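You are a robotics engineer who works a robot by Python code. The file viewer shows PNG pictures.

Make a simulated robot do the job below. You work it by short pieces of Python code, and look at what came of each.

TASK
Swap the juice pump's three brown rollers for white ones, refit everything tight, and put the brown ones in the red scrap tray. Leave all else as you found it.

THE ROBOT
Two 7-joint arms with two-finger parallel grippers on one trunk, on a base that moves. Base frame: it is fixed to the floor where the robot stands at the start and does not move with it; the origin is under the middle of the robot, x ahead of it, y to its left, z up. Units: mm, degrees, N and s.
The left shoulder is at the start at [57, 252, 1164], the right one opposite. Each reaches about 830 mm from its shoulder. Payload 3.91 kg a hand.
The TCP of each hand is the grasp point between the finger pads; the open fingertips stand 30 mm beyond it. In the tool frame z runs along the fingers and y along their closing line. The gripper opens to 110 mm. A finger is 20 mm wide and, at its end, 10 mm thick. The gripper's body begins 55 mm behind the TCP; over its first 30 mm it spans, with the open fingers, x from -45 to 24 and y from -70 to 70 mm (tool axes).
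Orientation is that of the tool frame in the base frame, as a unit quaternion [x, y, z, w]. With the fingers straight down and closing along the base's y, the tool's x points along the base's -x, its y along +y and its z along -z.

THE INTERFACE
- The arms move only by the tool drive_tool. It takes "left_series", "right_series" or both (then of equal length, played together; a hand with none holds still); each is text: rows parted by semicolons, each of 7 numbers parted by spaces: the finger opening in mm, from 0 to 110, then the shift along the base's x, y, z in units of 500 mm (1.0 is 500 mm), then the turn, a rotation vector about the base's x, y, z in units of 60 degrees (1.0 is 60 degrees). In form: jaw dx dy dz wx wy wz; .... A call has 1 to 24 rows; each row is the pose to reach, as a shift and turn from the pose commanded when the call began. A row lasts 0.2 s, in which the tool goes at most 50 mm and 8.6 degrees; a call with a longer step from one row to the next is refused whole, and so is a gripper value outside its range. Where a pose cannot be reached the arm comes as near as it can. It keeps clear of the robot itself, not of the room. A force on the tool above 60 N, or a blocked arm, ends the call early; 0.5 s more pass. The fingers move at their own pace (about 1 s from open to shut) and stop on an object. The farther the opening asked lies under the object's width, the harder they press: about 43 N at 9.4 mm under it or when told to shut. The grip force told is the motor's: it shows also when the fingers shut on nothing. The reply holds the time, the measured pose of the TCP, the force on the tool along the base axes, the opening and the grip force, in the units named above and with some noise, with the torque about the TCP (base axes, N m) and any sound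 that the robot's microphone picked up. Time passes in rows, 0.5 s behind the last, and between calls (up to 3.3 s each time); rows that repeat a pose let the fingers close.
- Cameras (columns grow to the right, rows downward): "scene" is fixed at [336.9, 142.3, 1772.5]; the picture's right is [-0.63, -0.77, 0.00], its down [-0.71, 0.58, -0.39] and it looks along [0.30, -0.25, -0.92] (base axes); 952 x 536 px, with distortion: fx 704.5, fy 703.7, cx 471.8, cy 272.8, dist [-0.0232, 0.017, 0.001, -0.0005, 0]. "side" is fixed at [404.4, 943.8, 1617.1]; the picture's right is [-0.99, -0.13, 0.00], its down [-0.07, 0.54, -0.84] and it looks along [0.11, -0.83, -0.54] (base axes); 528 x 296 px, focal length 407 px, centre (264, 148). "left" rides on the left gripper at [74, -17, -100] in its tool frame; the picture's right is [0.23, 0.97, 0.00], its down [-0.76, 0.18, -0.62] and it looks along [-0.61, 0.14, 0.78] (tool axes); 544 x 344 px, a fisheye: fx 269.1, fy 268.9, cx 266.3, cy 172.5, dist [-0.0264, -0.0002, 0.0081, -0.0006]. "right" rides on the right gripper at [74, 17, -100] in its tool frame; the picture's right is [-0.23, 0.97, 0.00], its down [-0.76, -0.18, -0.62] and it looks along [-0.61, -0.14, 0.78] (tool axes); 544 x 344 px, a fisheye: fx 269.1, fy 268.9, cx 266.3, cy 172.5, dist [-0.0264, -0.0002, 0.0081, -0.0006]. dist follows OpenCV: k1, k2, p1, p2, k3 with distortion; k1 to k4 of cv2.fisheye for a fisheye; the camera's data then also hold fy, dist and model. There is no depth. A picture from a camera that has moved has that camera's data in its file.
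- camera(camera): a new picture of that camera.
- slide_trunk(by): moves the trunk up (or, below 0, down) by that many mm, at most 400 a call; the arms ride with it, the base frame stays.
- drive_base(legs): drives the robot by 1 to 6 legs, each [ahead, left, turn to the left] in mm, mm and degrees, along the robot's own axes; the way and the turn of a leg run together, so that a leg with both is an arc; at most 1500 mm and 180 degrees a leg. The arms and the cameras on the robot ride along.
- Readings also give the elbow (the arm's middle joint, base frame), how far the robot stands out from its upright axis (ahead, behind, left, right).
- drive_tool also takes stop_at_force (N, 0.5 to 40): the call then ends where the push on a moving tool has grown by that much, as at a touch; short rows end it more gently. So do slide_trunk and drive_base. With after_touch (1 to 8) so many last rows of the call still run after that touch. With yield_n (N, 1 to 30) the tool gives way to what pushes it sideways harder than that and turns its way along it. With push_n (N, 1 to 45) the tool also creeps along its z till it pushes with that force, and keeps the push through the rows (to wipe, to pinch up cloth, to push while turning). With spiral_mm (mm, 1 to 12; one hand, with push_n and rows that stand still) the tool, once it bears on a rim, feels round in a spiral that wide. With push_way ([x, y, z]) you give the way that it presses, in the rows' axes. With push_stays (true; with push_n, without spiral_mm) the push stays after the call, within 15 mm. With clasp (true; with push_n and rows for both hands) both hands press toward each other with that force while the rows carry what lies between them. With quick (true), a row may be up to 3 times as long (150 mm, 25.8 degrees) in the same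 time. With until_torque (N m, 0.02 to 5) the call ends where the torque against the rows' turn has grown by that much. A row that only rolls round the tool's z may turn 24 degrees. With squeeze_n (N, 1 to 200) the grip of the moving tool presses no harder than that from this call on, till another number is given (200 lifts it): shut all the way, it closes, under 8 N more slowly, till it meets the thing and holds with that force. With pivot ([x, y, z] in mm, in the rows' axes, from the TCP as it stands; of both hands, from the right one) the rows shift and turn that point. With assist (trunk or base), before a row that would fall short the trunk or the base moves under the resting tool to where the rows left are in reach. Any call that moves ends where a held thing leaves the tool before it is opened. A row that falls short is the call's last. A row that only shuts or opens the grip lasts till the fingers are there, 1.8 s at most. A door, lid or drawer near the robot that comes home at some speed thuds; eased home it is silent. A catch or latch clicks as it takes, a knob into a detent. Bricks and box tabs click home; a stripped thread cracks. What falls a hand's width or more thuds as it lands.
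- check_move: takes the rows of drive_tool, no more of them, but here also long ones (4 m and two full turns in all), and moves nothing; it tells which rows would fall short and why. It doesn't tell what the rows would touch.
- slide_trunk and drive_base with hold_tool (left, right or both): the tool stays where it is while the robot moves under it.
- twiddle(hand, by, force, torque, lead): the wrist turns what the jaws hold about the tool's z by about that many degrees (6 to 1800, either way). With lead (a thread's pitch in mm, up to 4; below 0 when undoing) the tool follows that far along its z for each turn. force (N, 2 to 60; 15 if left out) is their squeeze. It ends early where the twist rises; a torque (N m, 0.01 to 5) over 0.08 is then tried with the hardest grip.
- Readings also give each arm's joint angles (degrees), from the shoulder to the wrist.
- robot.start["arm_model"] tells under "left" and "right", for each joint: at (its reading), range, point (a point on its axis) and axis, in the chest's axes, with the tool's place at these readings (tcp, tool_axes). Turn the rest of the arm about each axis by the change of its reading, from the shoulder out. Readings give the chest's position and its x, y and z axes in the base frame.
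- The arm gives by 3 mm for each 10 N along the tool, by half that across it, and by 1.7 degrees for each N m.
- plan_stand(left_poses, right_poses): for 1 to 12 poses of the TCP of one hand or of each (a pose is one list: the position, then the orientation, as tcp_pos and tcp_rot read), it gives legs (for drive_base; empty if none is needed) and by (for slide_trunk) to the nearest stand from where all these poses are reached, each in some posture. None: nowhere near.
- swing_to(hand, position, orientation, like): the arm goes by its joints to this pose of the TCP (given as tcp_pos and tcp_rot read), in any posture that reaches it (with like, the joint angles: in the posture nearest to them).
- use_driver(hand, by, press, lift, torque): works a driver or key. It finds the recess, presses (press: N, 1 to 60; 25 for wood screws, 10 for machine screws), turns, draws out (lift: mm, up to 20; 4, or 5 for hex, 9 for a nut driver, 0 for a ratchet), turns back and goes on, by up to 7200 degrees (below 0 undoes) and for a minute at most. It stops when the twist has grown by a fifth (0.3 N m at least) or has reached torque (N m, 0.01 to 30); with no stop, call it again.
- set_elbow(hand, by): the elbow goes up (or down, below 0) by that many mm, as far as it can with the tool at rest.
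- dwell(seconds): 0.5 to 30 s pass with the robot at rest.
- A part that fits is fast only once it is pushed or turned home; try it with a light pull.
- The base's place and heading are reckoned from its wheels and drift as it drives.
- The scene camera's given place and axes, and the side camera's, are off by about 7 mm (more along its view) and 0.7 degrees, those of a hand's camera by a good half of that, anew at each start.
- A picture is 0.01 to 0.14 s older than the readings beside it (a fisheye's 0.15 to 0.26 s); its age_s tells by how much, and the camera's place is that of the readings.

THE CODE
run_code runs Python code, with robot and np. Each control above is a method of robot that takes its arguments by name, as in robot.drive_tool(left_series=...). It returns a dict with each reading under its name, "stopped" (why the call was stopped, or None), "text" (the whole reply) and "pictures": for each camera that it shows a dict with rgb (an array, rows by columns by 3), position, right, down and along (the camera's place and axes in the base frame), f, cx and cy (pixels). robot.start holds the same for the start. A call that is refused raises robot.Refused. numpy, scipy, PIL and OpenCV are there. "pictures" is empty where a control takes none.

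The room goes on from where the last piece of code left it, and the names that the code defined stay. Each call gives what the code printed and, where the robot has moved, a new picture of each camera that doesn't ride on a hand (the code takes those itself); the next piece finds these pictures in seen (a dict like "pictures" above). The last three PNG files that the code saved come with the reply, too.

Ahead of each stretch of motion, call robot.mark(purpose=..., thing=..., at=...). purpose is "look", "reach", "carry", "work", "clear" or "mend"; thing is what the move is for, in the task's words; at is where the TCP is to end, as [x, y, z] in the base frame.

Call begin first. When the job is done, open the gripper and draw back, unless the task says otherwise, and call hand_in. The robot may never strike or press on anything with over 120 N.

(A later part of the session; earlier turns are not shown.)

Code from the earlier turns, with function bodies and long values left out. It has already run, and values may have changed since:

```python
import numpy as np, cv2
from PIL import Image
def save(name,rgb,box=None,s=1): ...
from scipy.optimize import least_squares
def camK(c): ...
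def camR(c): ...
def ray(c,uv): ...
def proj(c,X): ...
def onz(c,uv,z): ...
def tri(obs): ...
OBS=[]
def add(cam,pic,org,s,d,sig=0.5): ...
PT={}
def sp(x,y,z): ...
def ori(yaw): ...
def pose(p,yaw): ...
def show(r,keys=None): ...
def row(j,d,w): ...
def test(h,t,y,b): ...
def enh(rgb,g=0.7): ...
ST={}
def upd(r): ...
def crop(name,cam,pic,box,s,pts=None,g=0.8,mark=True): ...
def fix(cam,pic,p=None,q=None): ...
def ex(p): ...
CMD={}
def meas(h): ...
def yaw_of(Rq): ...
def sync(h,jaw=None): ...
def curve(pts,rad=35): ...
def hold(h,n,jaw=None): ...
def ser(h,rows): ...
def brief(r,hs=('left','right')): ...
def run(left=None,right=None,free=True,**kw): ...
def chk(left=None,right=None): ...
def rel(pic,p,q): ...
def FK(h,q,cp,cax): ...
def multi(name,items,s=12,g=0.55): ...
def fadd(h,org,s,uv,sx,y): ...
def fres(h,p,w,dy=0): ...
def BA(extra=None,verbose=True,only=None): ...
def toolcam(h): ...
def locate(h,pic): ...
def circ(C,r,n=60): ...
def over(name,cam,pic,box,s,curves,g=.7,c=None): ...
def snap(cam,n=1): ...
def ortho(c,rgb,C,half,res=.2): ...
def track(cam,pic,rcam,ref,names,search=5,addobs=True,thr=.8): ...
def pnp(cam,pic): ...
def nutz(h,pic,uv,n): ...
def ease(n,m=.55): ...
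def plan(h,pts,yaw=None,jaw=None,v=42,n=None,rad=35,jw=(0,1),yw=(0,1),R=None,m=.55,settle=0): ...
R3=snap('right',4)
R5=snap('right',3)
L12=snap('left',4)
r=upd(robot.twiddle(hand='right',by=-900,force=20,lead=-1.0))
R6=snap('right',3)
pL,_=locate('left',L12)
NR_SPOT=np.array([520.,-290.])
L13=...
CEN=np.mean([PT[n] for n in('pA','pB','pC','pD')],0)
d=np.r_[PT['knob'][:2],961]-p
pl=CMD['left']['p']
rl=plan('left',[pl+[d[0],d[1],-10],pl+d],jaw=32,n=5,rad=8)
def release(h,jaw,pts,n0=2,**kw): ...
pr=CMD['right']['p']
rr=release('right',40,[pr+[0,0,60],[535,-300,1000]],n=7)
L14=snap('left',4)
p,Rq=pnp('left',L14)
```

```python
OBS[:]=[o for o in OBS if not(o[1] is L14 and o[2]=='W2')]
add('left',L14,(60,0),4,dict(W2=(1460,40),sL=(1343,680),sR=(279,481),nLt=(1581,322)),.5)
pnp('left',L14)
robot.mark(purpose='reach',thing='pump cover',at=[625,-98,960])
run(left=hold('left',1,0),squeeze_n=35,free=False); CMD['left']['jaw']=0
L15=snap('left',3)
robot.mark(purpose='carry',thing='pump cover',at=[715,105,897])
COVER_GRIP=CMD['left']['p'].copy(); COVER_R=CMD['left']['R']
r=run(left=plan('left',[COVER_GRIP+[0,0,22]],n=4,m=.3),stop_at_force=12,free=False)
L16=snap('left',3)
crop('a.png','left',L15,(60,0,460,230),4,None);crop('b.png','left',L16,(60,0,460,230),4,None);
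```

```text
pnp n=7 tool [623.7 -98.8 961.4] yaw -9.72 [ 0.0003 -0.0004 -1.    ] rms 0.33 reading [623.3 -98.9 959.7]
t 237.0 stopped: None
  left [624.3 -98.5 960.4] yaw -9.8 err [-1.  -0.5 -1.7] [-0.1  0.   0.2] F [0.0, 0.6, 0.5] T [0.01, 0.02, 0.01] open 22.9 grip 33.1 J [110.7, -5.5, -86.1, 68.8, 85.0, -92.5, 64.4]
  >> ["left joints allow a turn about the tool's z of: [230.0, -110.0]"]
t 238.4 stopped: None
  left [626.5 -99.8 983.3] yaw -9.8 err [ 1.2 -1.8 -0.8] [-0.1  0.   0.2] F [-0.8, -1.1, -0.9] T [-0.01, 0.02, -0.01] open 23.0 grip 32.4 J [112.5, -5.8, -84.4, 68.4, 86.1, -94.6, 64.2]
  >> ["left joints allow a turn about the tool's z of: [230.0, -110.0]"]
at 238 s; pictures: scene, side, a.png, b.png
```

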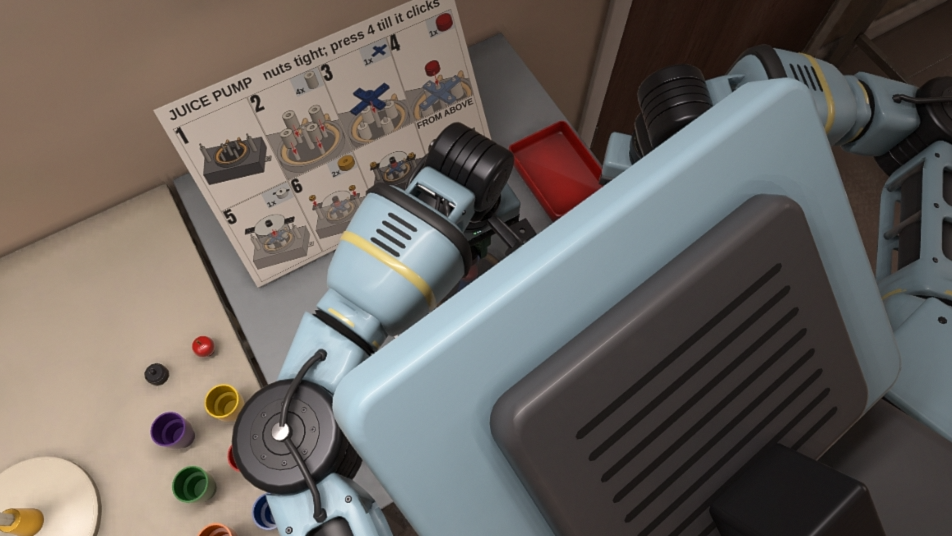

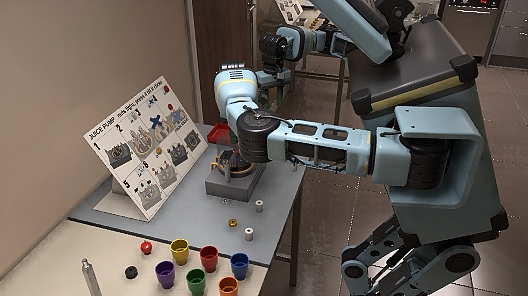

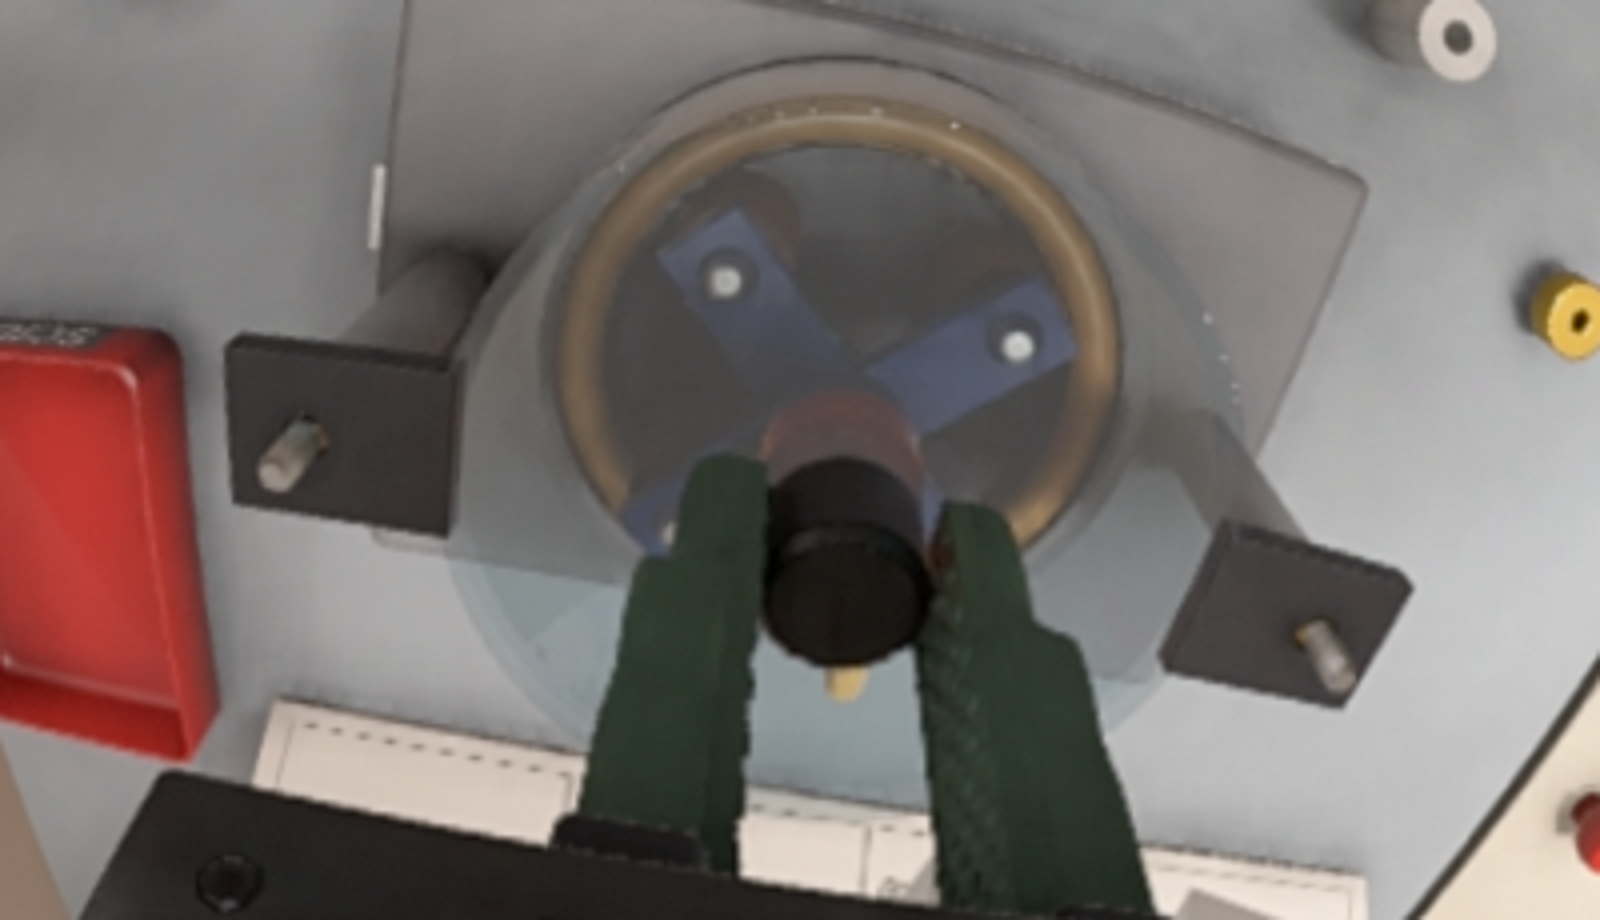

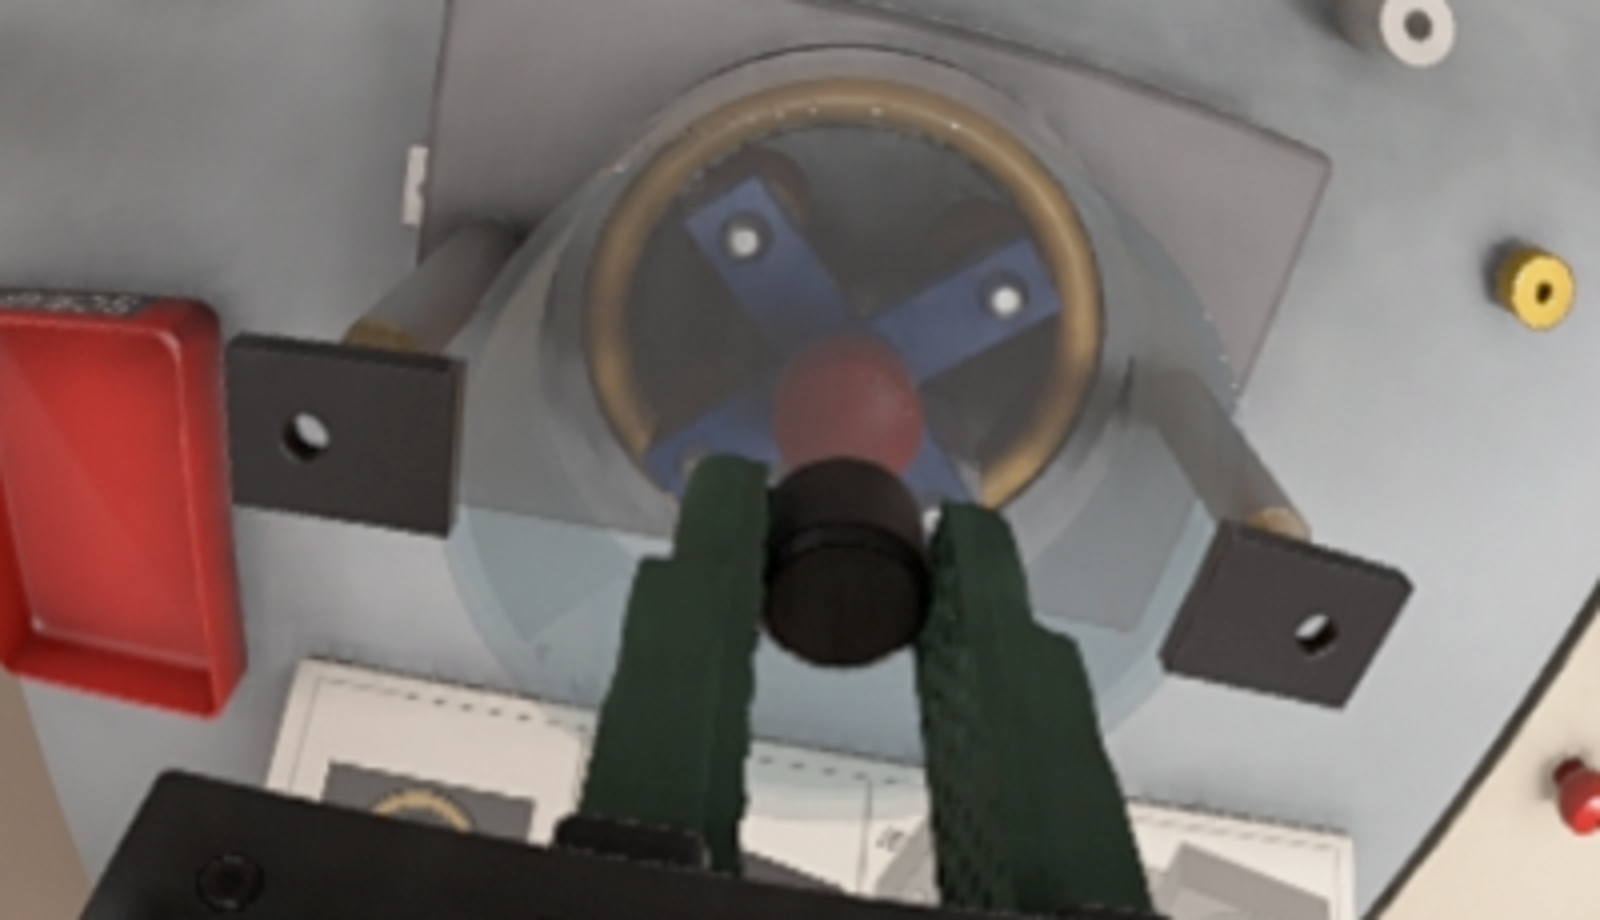

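```python
track('left',L15,'left',L14,['pC','pD','W2']); pnp('left',L15)
track('left',L16,'left',L14,['pC','pD']); add('left',L16,(60,0),4,dict(W2=(1418,25),nLt=(1544,292),tNL=(1331,163)),.5); pnp('left',L16)
C0=np.r_[CEN[:2],0]
a=over(None,'right',R3,(70,10,270,190),5,[circ(C0+[0,0,851],60),circ(C0+[0,0,866],60),circ(C0+[0,0,927],60)],g=.7)
Image.fromarray(a).save('a.png')
a=over(None,'left',L12,(20,20,170,180),7,[circ(C0+[0,0,851],60),circ(C0+[0,0,866],60),circ(C0+[0,0,927],60)],g=.7)
Image.fromarray(a).save('b.png')
D1=snap('side',6)
over('c.png','side',D1,(200,130,275,205),14,[circ(C0+[0,0,851],60,30),circ(C0+[0,0,888],60,30)]);
```

```text
track {'pC': ([-0.4, -0.4], 0.99), 'pD': ([-0.4, -0.8], 0.97), 'W2': ([0.6, -0.8], 0.98)}
pnp n=3 tool [624.1 -98.1 961.6] yaw -9.75 [ 0.0009 -0.0015 -1.    ] rms 0.25 reading [624.3 -98.5 960.4]
track {'pC': ([0.2, -0.2], 0.99), 'pD': ([0.2, -0.4], 0.97)}
pnp n=5 tool [625.  -99.2 983.8] yaw -9.75 [ 0.0007 -0.0028 -1.    ] rms 0.18 reading [626.5 -99.8 983.3]
at 238 s; pictures: a.png, b.png, c.png
```

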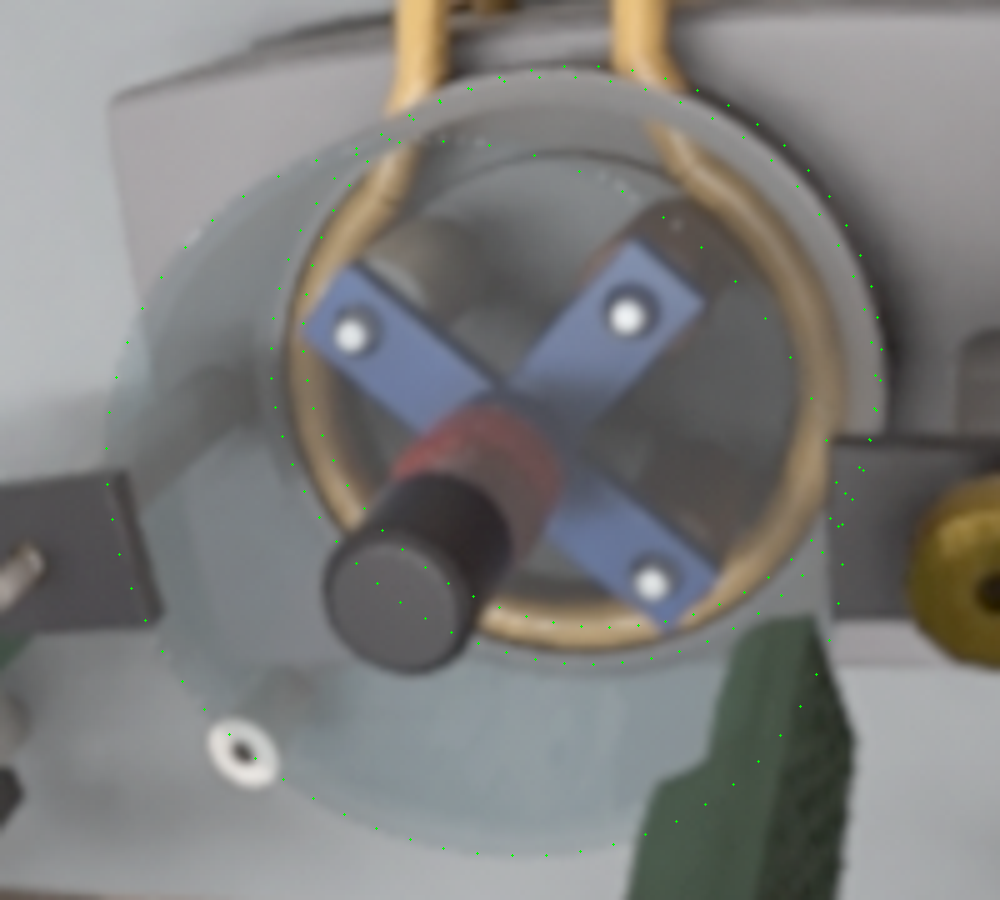

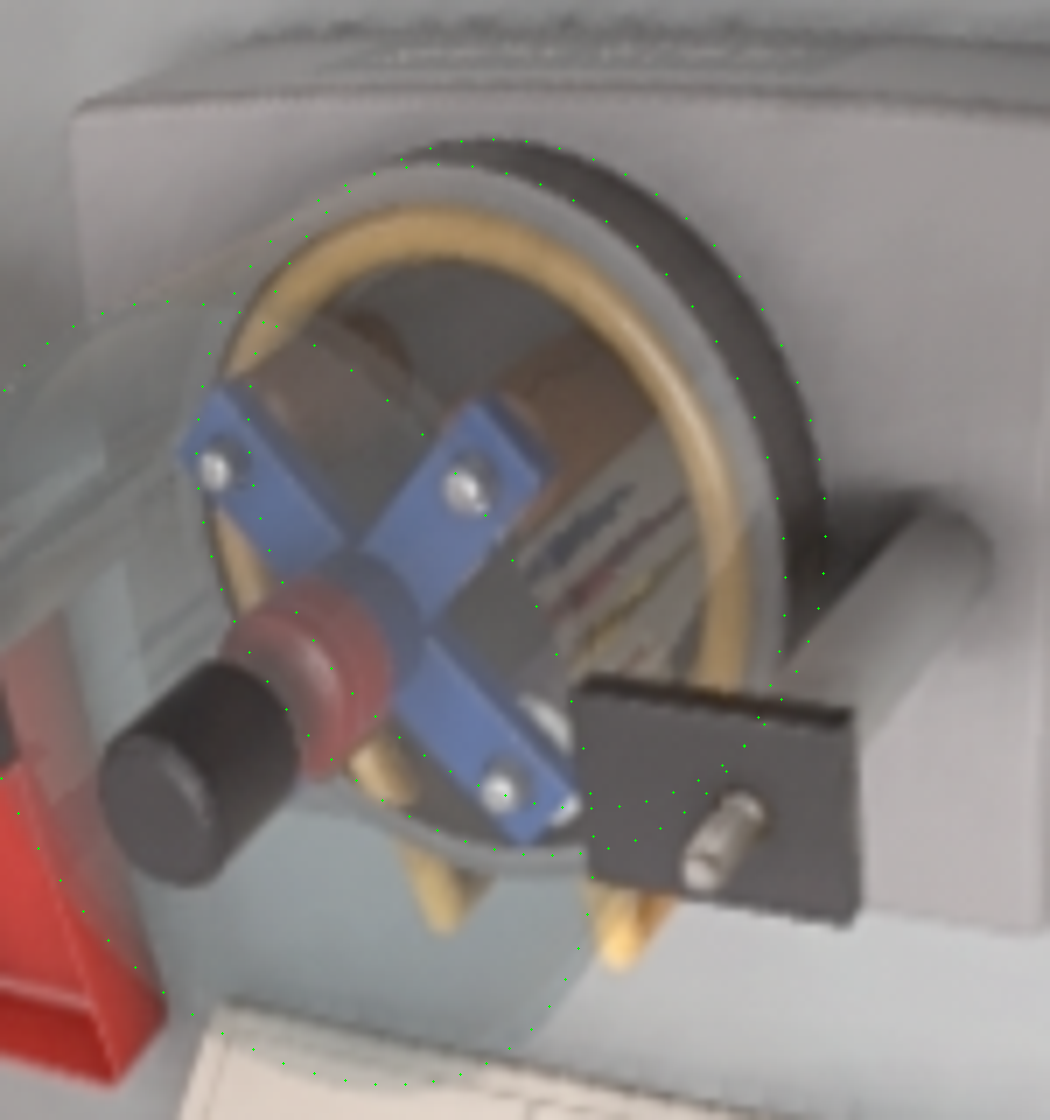

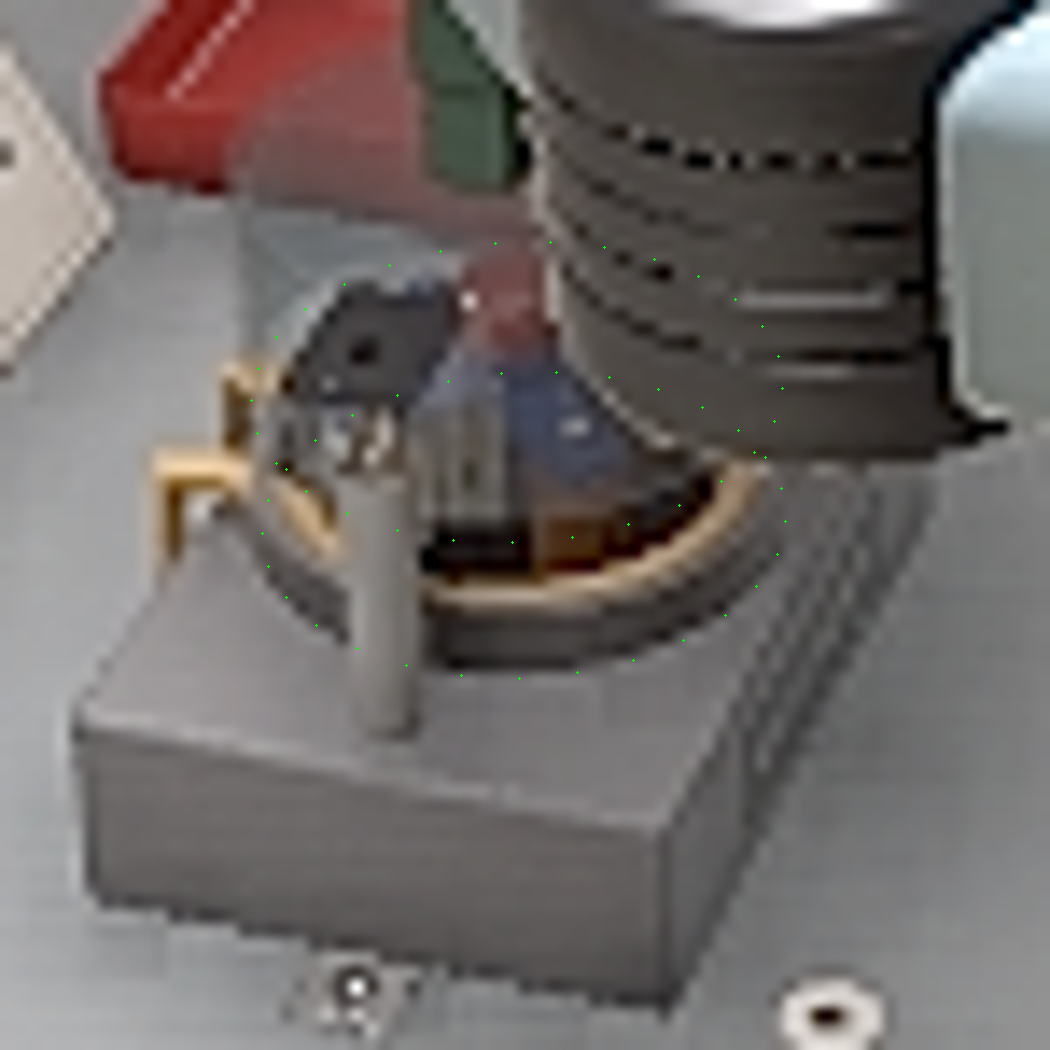

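```python
COV_SPOT=np.array([722.,112.]); pl=CMD['left']['p']
rl=plan('left',[np.r_[pl[:2],1085],np.r_[COV_SPOT,1060],np.r_[COV_SPOT,903]],n=17,rad=35)
rr=hold('right',8)+plan('right',[np.r_[CEN[:2],1010],np.r_[CEN[:2],972]],yaw=-55,jaw=40,n=9,rad=35)
if chk(left=rl,right=rr):
    robot.mark(purpose='carry',thing='pump cover',at=[722,112,894])
    run(left=rl,right=rr,free=False); print(ST['left_elbow'],ST['right_elbow'])
    pl=CMD['left']['p']
    run(left=plan('left',[pl-[0,0,16]],n=6,m=0),stop_at_force=3)
    R8=snap('right',4); L17=snap('left',4)
    crop('a.png','right',R8,(100,0,440,230),4,PT)
    crop('b.png','left',L17,(0,0,544,344),2,PT)
```

```text
check: every row is in reach
t 242.2 stopped: None
  left [721.2 111.9 902.7] yaw -9.8 err [-0.8 -0.1 -0.3] [-0.1  0.1  0.2] F [-0.6, 0.9, -1.4] T [0.01, -0.01, 0.03] open 23.0 grip 32.5 J [104.1, 18.8, -85.2, 69.6, 80.6, -88.1, 40.8]
  right [625.9 -96.1 972.6] yaw -55.1 err [1.1 1.9 0.6] [ 0.2  0.  -0.1] F [0.3, 0.9, -0.3] T [-0.01, 0.01, 0.0] open 40.5 grip 0.1 J [106.0, 26.1, -79.2, 97.1, -96.4, 97.8, -55.0]
  >> ["left joints allow a turn about the tool's z of: [210.0, -130.0]", "right joints allow a turn about the tool's z of: [230.0, -110.0]"]
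[505.7, 329.2, 1109.6] [493.8, -373.4, 1125.1]
t 244.1 stopped: stopped in row 6 (left hand): the force on the tool changed by as much as was asked; the commanded pose now lies on the row's line, as far along as the tool got
  left [722.  112.6 888.2] yaw -9.6 err [0.  0.6 1.2] [0.  0.1 0.4] F [0.2, -0.4, -0.3] T [0.03, -0.08, -0.05] open 23.0 grip 33.1 J [102.9, 18.6, -85.4, 68.9, 79.7, -87.0, 40.4]
  >> ["left joints allow a turn about the tool's z of: [210.0, -130.0]", "stopped in row 6 (left hand): the force on the tool changed by as much as was asked; the commanded pose now lies on the row's line, as far along as the tool got"]
at 244 s; pictures: scene, side, a.png, b.png
```

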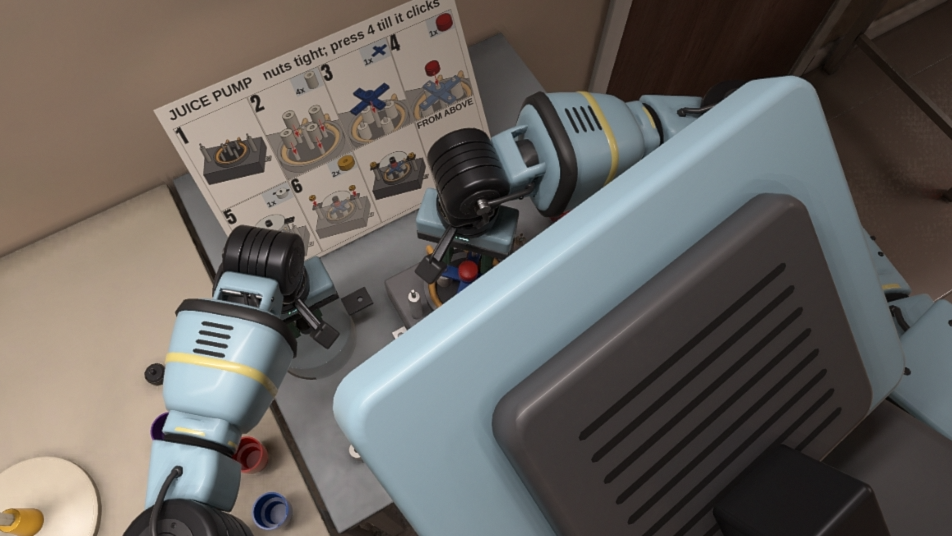

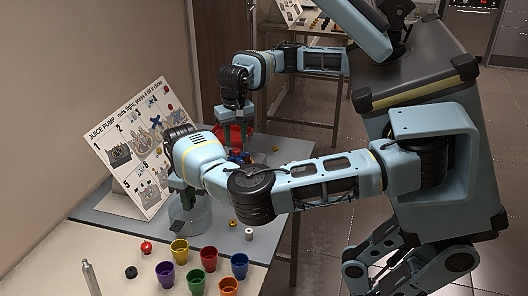

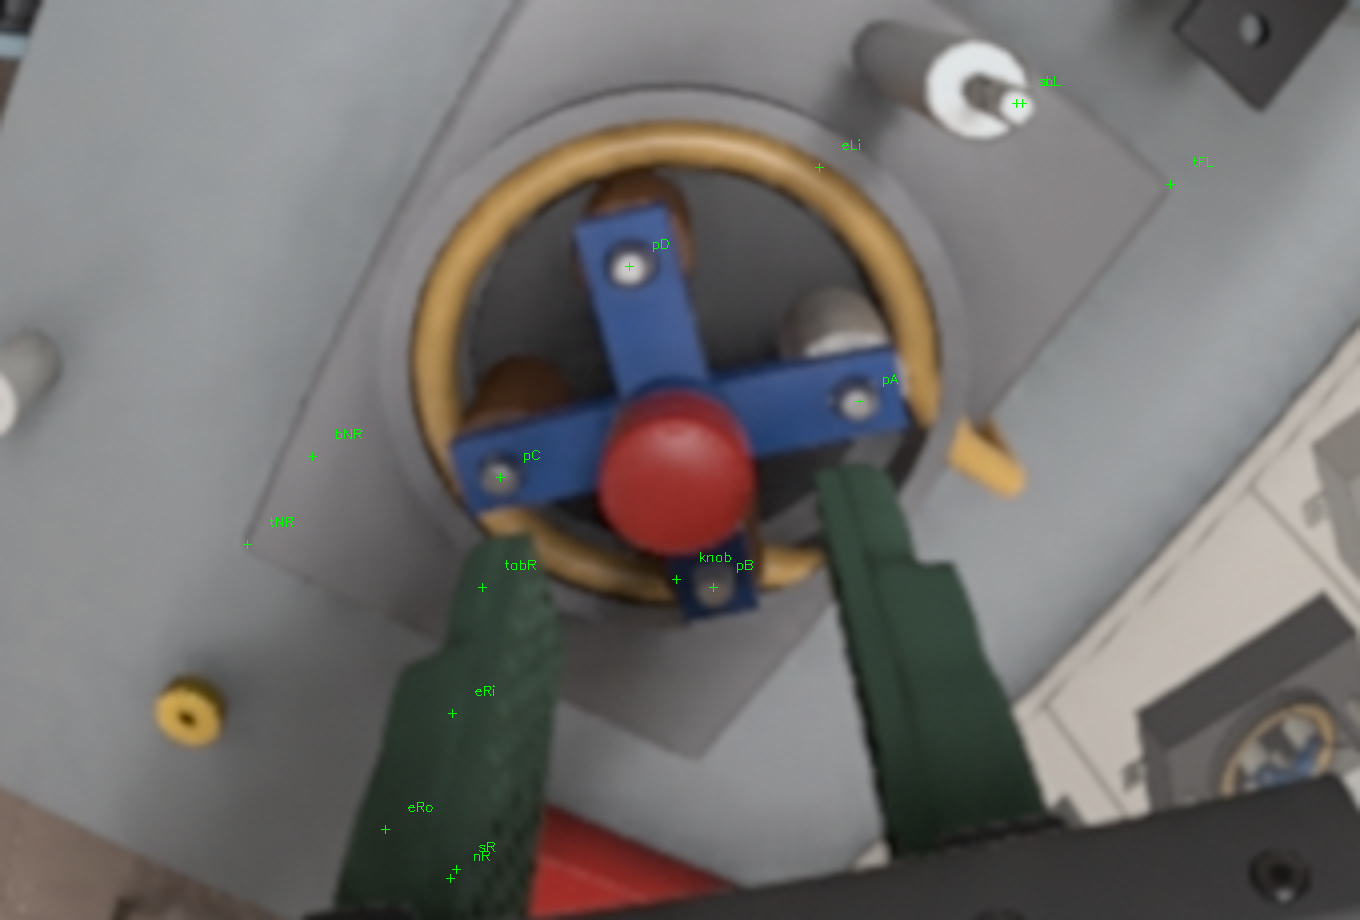

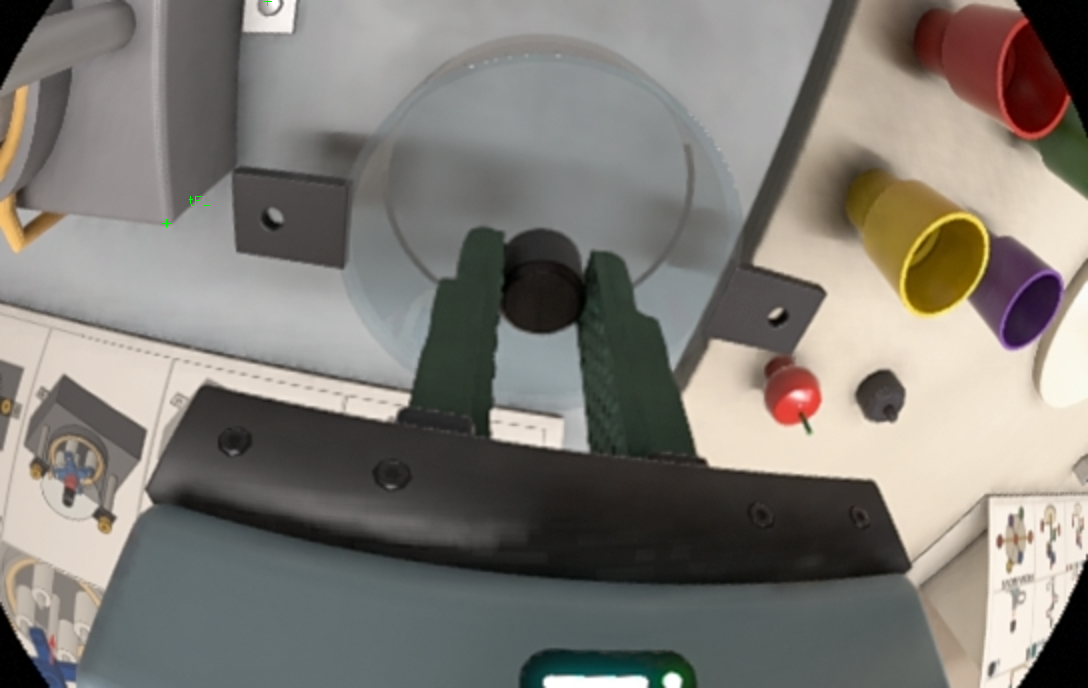

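```python
COV_SET=meas('left')[0].copy(); COV_SET_R=CMD['left']['R']
add('right',R8,(100,0),4,dict(pA=(857,402),pB=(713,586),pC=(500,478),pD=(629,268),sL=(1016,104),tNR=(246,544),tFL=(1171,186),nRt=(187,718),postL=(979,88)),.45)
p,Rq=pnp('right',R8)
def zon(h,pic,uv,xy): 
    s=least_squares(lambda z:(proj(fix(h,pic),[xy[0],xy[1],z[0]])[0]-uv),[915.]); return s.x.round(2),s.fun.round(2)
print('cap',zon('right',R8,np.array([100+676/4-.5,484/4-.5]),CEN),'post',zon('right',R8,np.array([100+979/4-.5,88/4-.5]),PT['nL']))
print('nRt',onz(fix('right',R8),(100+187/4-.5,718/4-.5),813))
def spider_pts(z,L=43,w=8,C=None,ang=None):
    C=CEN if C is None else C; a0=np.arctan2(*(PT['pA']-PT['pC'])[[1,0]]) if ang is None else ang; out=[]
    for k in range(4):
        a=a0+k*np.pi/2; u=np.array([np.cos(a),np.sin(a),0]); v=np.array([-u[1],u[0],0]); c=np.r_[C[:2],z]
        for t in np.linspace(14,L,8): out+=[c+u*t+v*w,c+u*t-v*w]
        for t in np.linspace(-w,w,5): out.append(c+u*L+v*t)
    return np.array(out)
cs=[circ(C0+[0,0,z],12.5,40) for z in(917,905)]+[circ(C0+[0,0,895],12,40),spider_pts(895)]
a=over(None,'left',L12,(40,65,115,150),10,cs,g=.6); b=over(None,'right',R3,(125,50,220,140),10,cs,g=.6)
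Image.fromarray(np.hstack([a,b[:850]])).save('a.png')
over('b.png','right',R8,(200,35,340,165),9,cs,g=.6);
```

```text
pnp n=7 tool [625.1 -96.  972.4] yaw -55.14 [ 0.0009  0.0027 -1.    ] rms 0.22 reading [625.4 -96.  972.2]
cap (array([916.08]), array([-0.07,  0.  ])) post (array([922.11]), array([ 0.13, -0.32]))
nRt [ 520.8292696  -288.16003928  813.        ]
at 244 s; pictures: a.png, b.png
```

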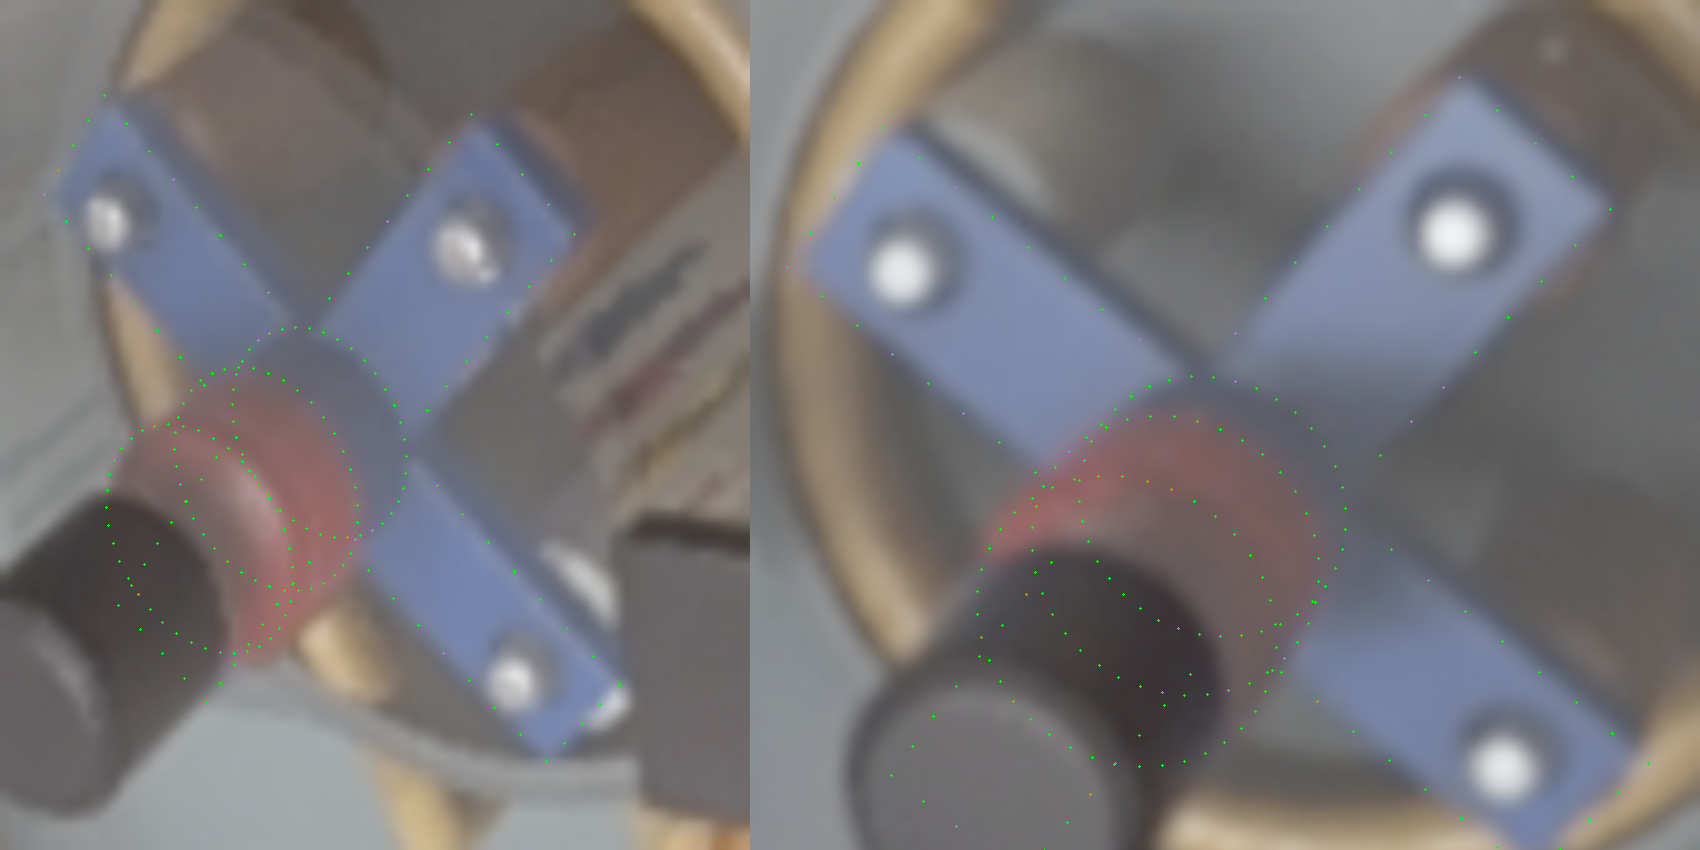

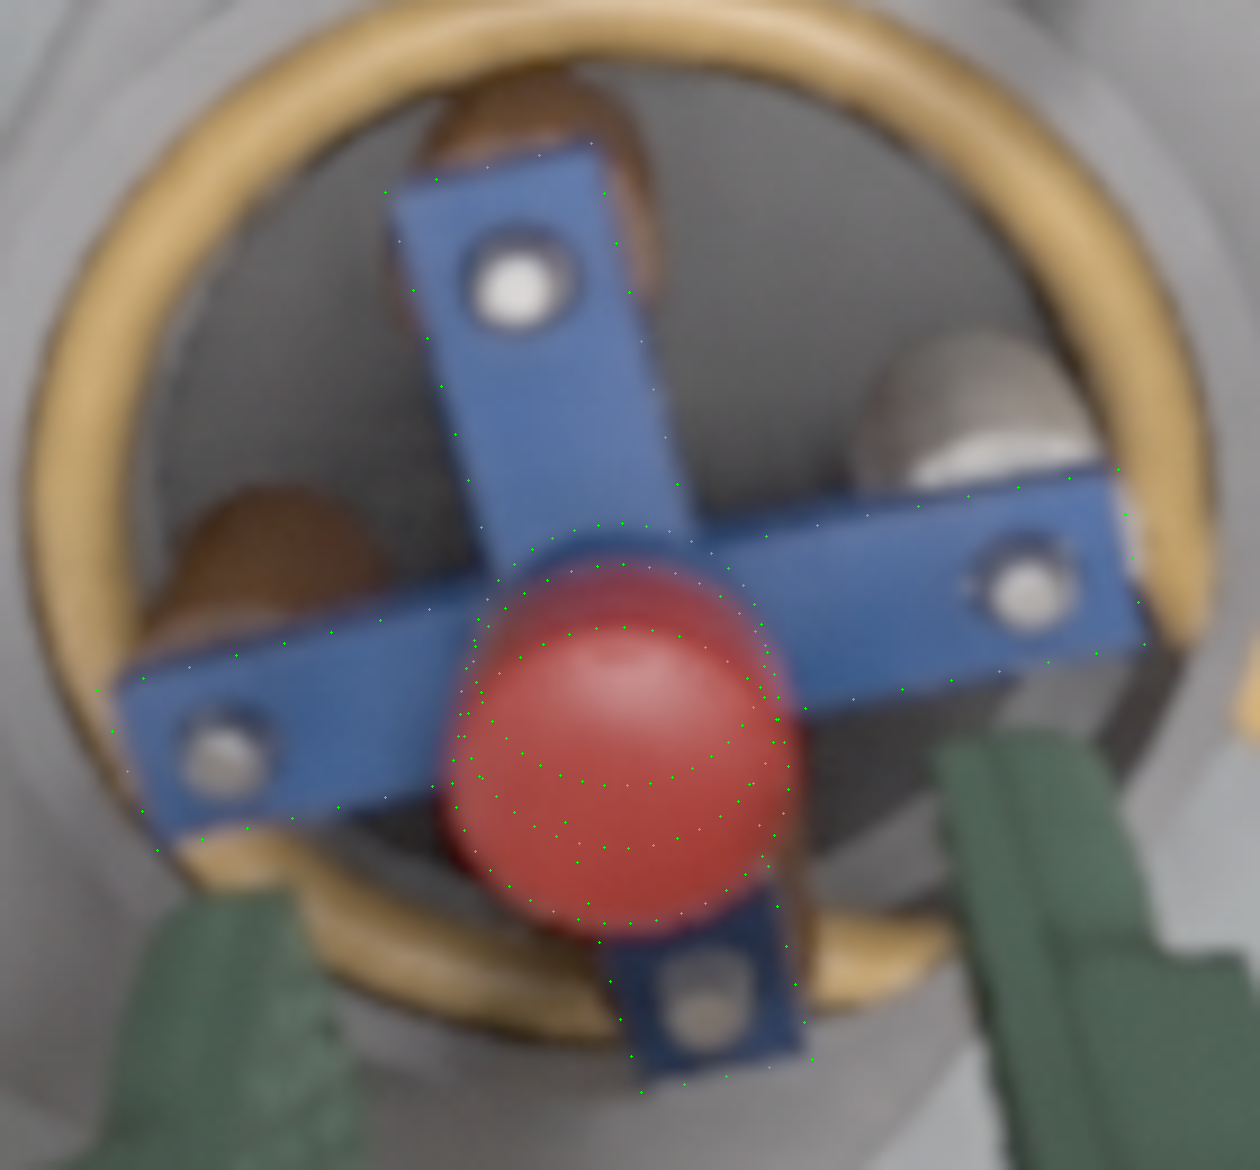

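```python
p,Rq=locate('right',R8); d=np.r_[CEN[:2],935.8]-p; pr=CMD['right']['p']; print(d)
rr=plan('right',[pr+[d[0],d[1],-12],pr+d],jaw=35,n=5,rad=8)
pl=CMD['left']['p']
rl=release('left',38,[pl+[0,0,50],[690,110,1000]],n=6)
robot.mark(purpose='reach',thing='red cap of the pump',at=[625,-98,936])
run(left=rl,right=rr,free=False)
R9=snap('right',4)
track('right',R9,'right',R8,['pA','pC','pD']); p,Rq=pnp('right',R9); print('cap-tool',(np.r_[CEN[:2],917]-p).round(1))
over('a.png','right',R9,(160,20,400,220),6,[circ(C0+[0,0,z],13,40) for z in(917,904)],g=.6);
```

```text
[ -0.30424121  -1.98124938 -36.6354735 ]
t 246.2 stopped: None
  left [ 690.6  108.7 1002.2] yaw -9.6 err [ 0.6 -1.3  2.2] [ 0.1 -0.  -0. ] F [0.7, -0.2, -0.8] T [-0.04, 0.0, -0.01] open 38.1 grip 0.1 J [112.0, 22.6, -80.9, 80.8, 86.5, -97.7, 48.1]
  right [626.  -98.3 935.5] yaw -55.2 err [1.5 1.7 0.1] [ 0.2  0.  -0.2] F [0.4, -0.1, 0.1] T [-0.01, 0.01, -0.02] open 35.3 grip 0.1 J [103.1, 26.5, -81.0, 97.0, -99.5, 94.9, -55.6]
  >> ["left joints allow a turn about the tool's z of: [220.0, -120.0]", "right joints allow a turn about the tool's z of: [230.0, -110.0]"]
track {'pA': ([-0.6, 1.0], 0.91), 'pC': ([-0.6, 1.0], 0.74), 'pD': ([0.0, 1.2], 0.98)}
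pnp n=2 tool [625.6 -97.8 936.6] yaw -55.25 [ 0.0003  0.0044 -1.    ] rms 0.24 reading [626.  -98.3 935.5]
cap-tool [ -0.8  -0.3 -19.6]
at 246 s; pictures: scene, side, a.png
```

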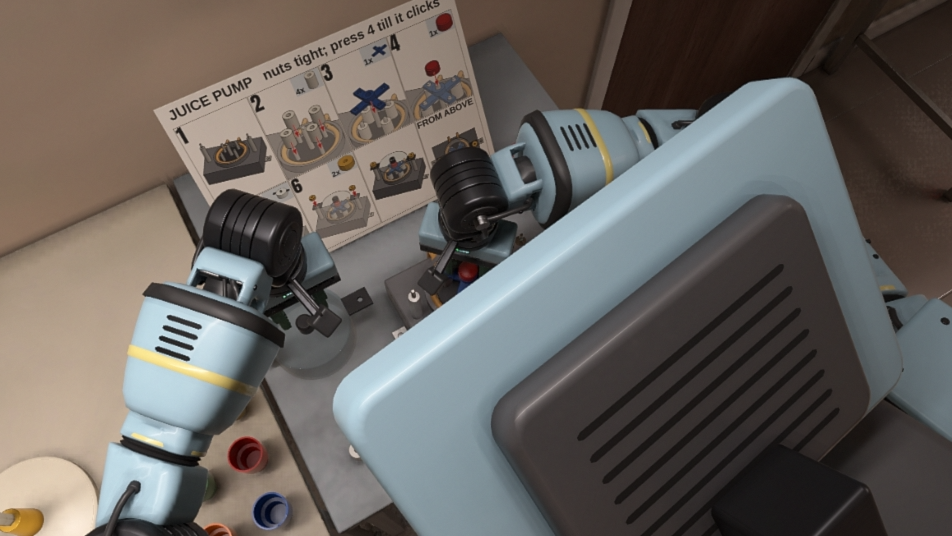

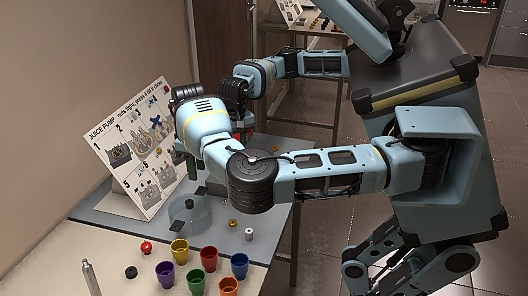

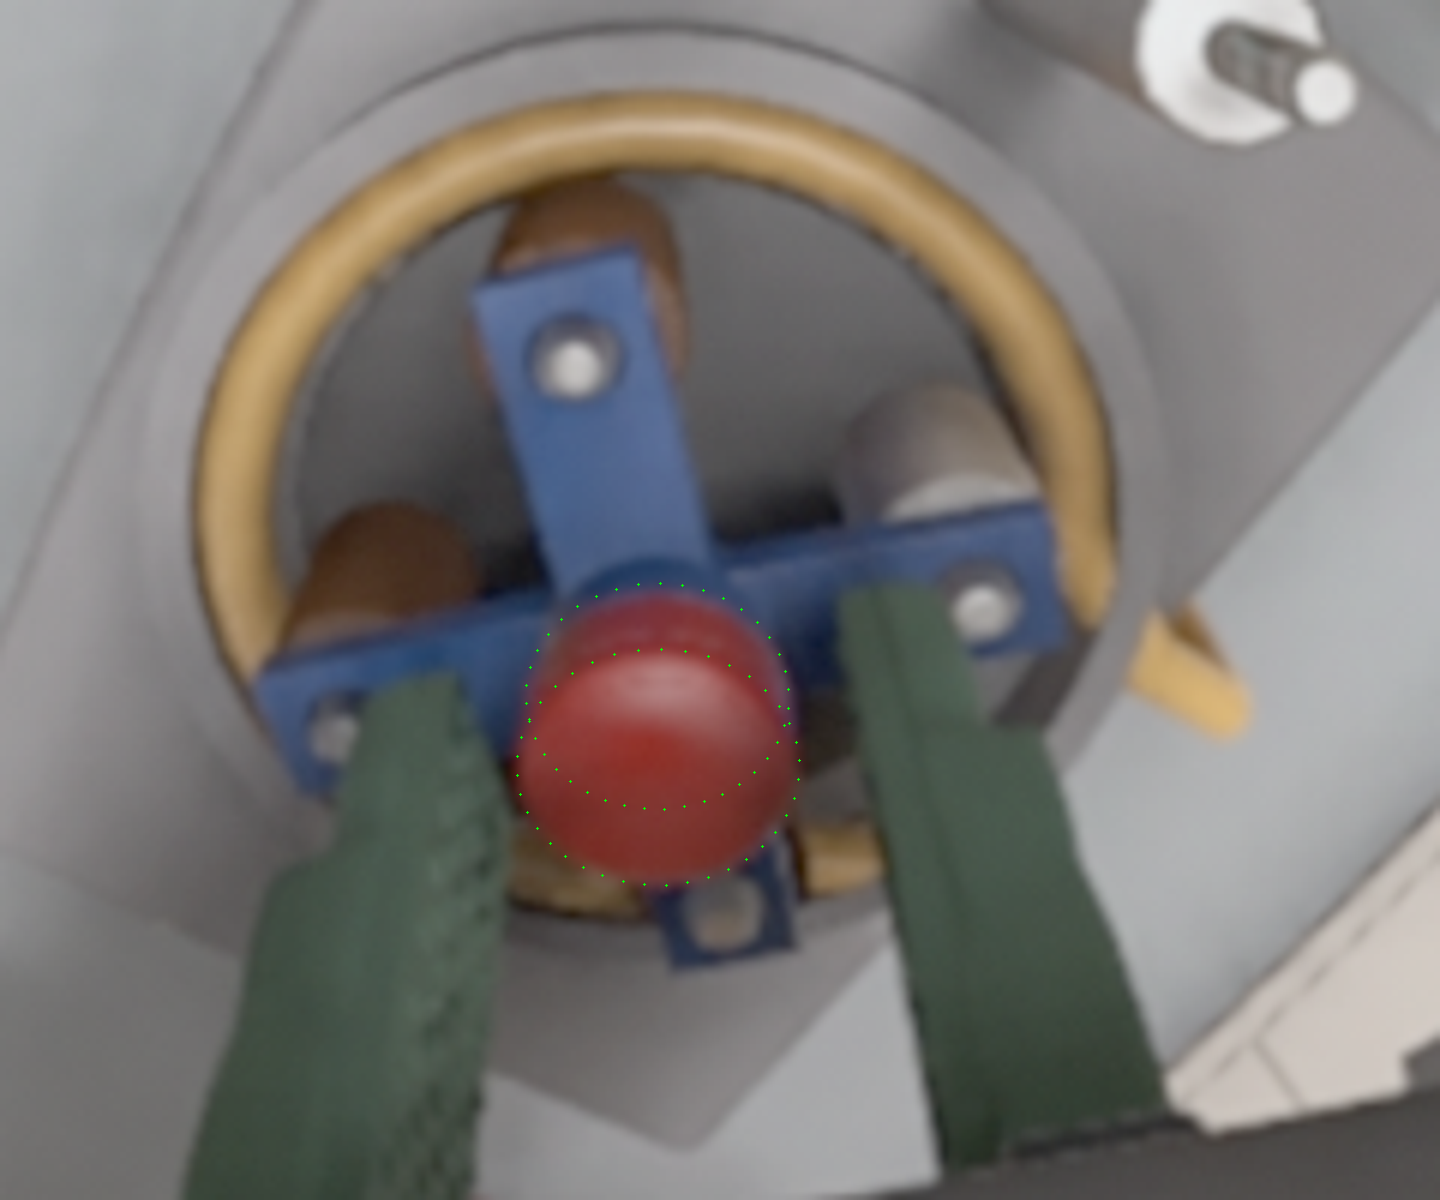

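```python
add('right',R9,(160,20),6,dict(sL=(1325,92)),.5)
robot.mark(purpose='reach',thing='red cap of the pump',at=[625,-98,936])
run(right=hold('right',1,0),squeeze_n=43,free=False)
R10=snap('right',3)
CAP_GRIP=CMD['right']['p'].copy(); CAP_GRIP_M=meas('right')[0]
robot.mark(purpose='work',thing='red cap of the pump',at=[625,-98,962])
r=run(right=plan('right',[CAP_GRIP+[0,0,27]],n=7,m=.2),stop_at_force=35,free=False)
R11=snap('right',3)
a=crop('a.png','right',R10,(160,20,400,220),4,None);b=crop('a.png','right',R11,(160,20,400,220),4,None); Image.fromarray(np.hstack([a,b])).save('a.png')
```

```text
t 246.7 stopped: None
  right [625.3 -97.6 936.5] yaw -55.2 err [0.8 2.4 1.1] [ 0.2  0.  -0.2] F [-2.7, -0.5, 0.8] T [-0.05, 0.06, -0.03] open 24.9 grip 43.1 J [103.1, 26.5, -81.0, 97.0, -99.5, 94.9, -55.6]
  >> ["right joints allow a turn about the tool's z of: [230.0, -110.0]"]
t 248.5 stopped: None
  right [625.3 -97.9 961.4] yaw -55.2 err [ 0.8  2.1 -1. ] [ 0.2  0.  -0.2] F [-1.1, -0.6, -0.7] T [-0.01, 0.0, -0.03] open 24.9 grip 43.0 J [105.2, 26.5, -79.5, 97.5, -97.3, 97.2, -55.0]
  >> ["right joints allow a turn about the tool's z of: [230.0, -110.0]", 'heard: pop']
at 249 s; pictures: scene, side, a.png
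```

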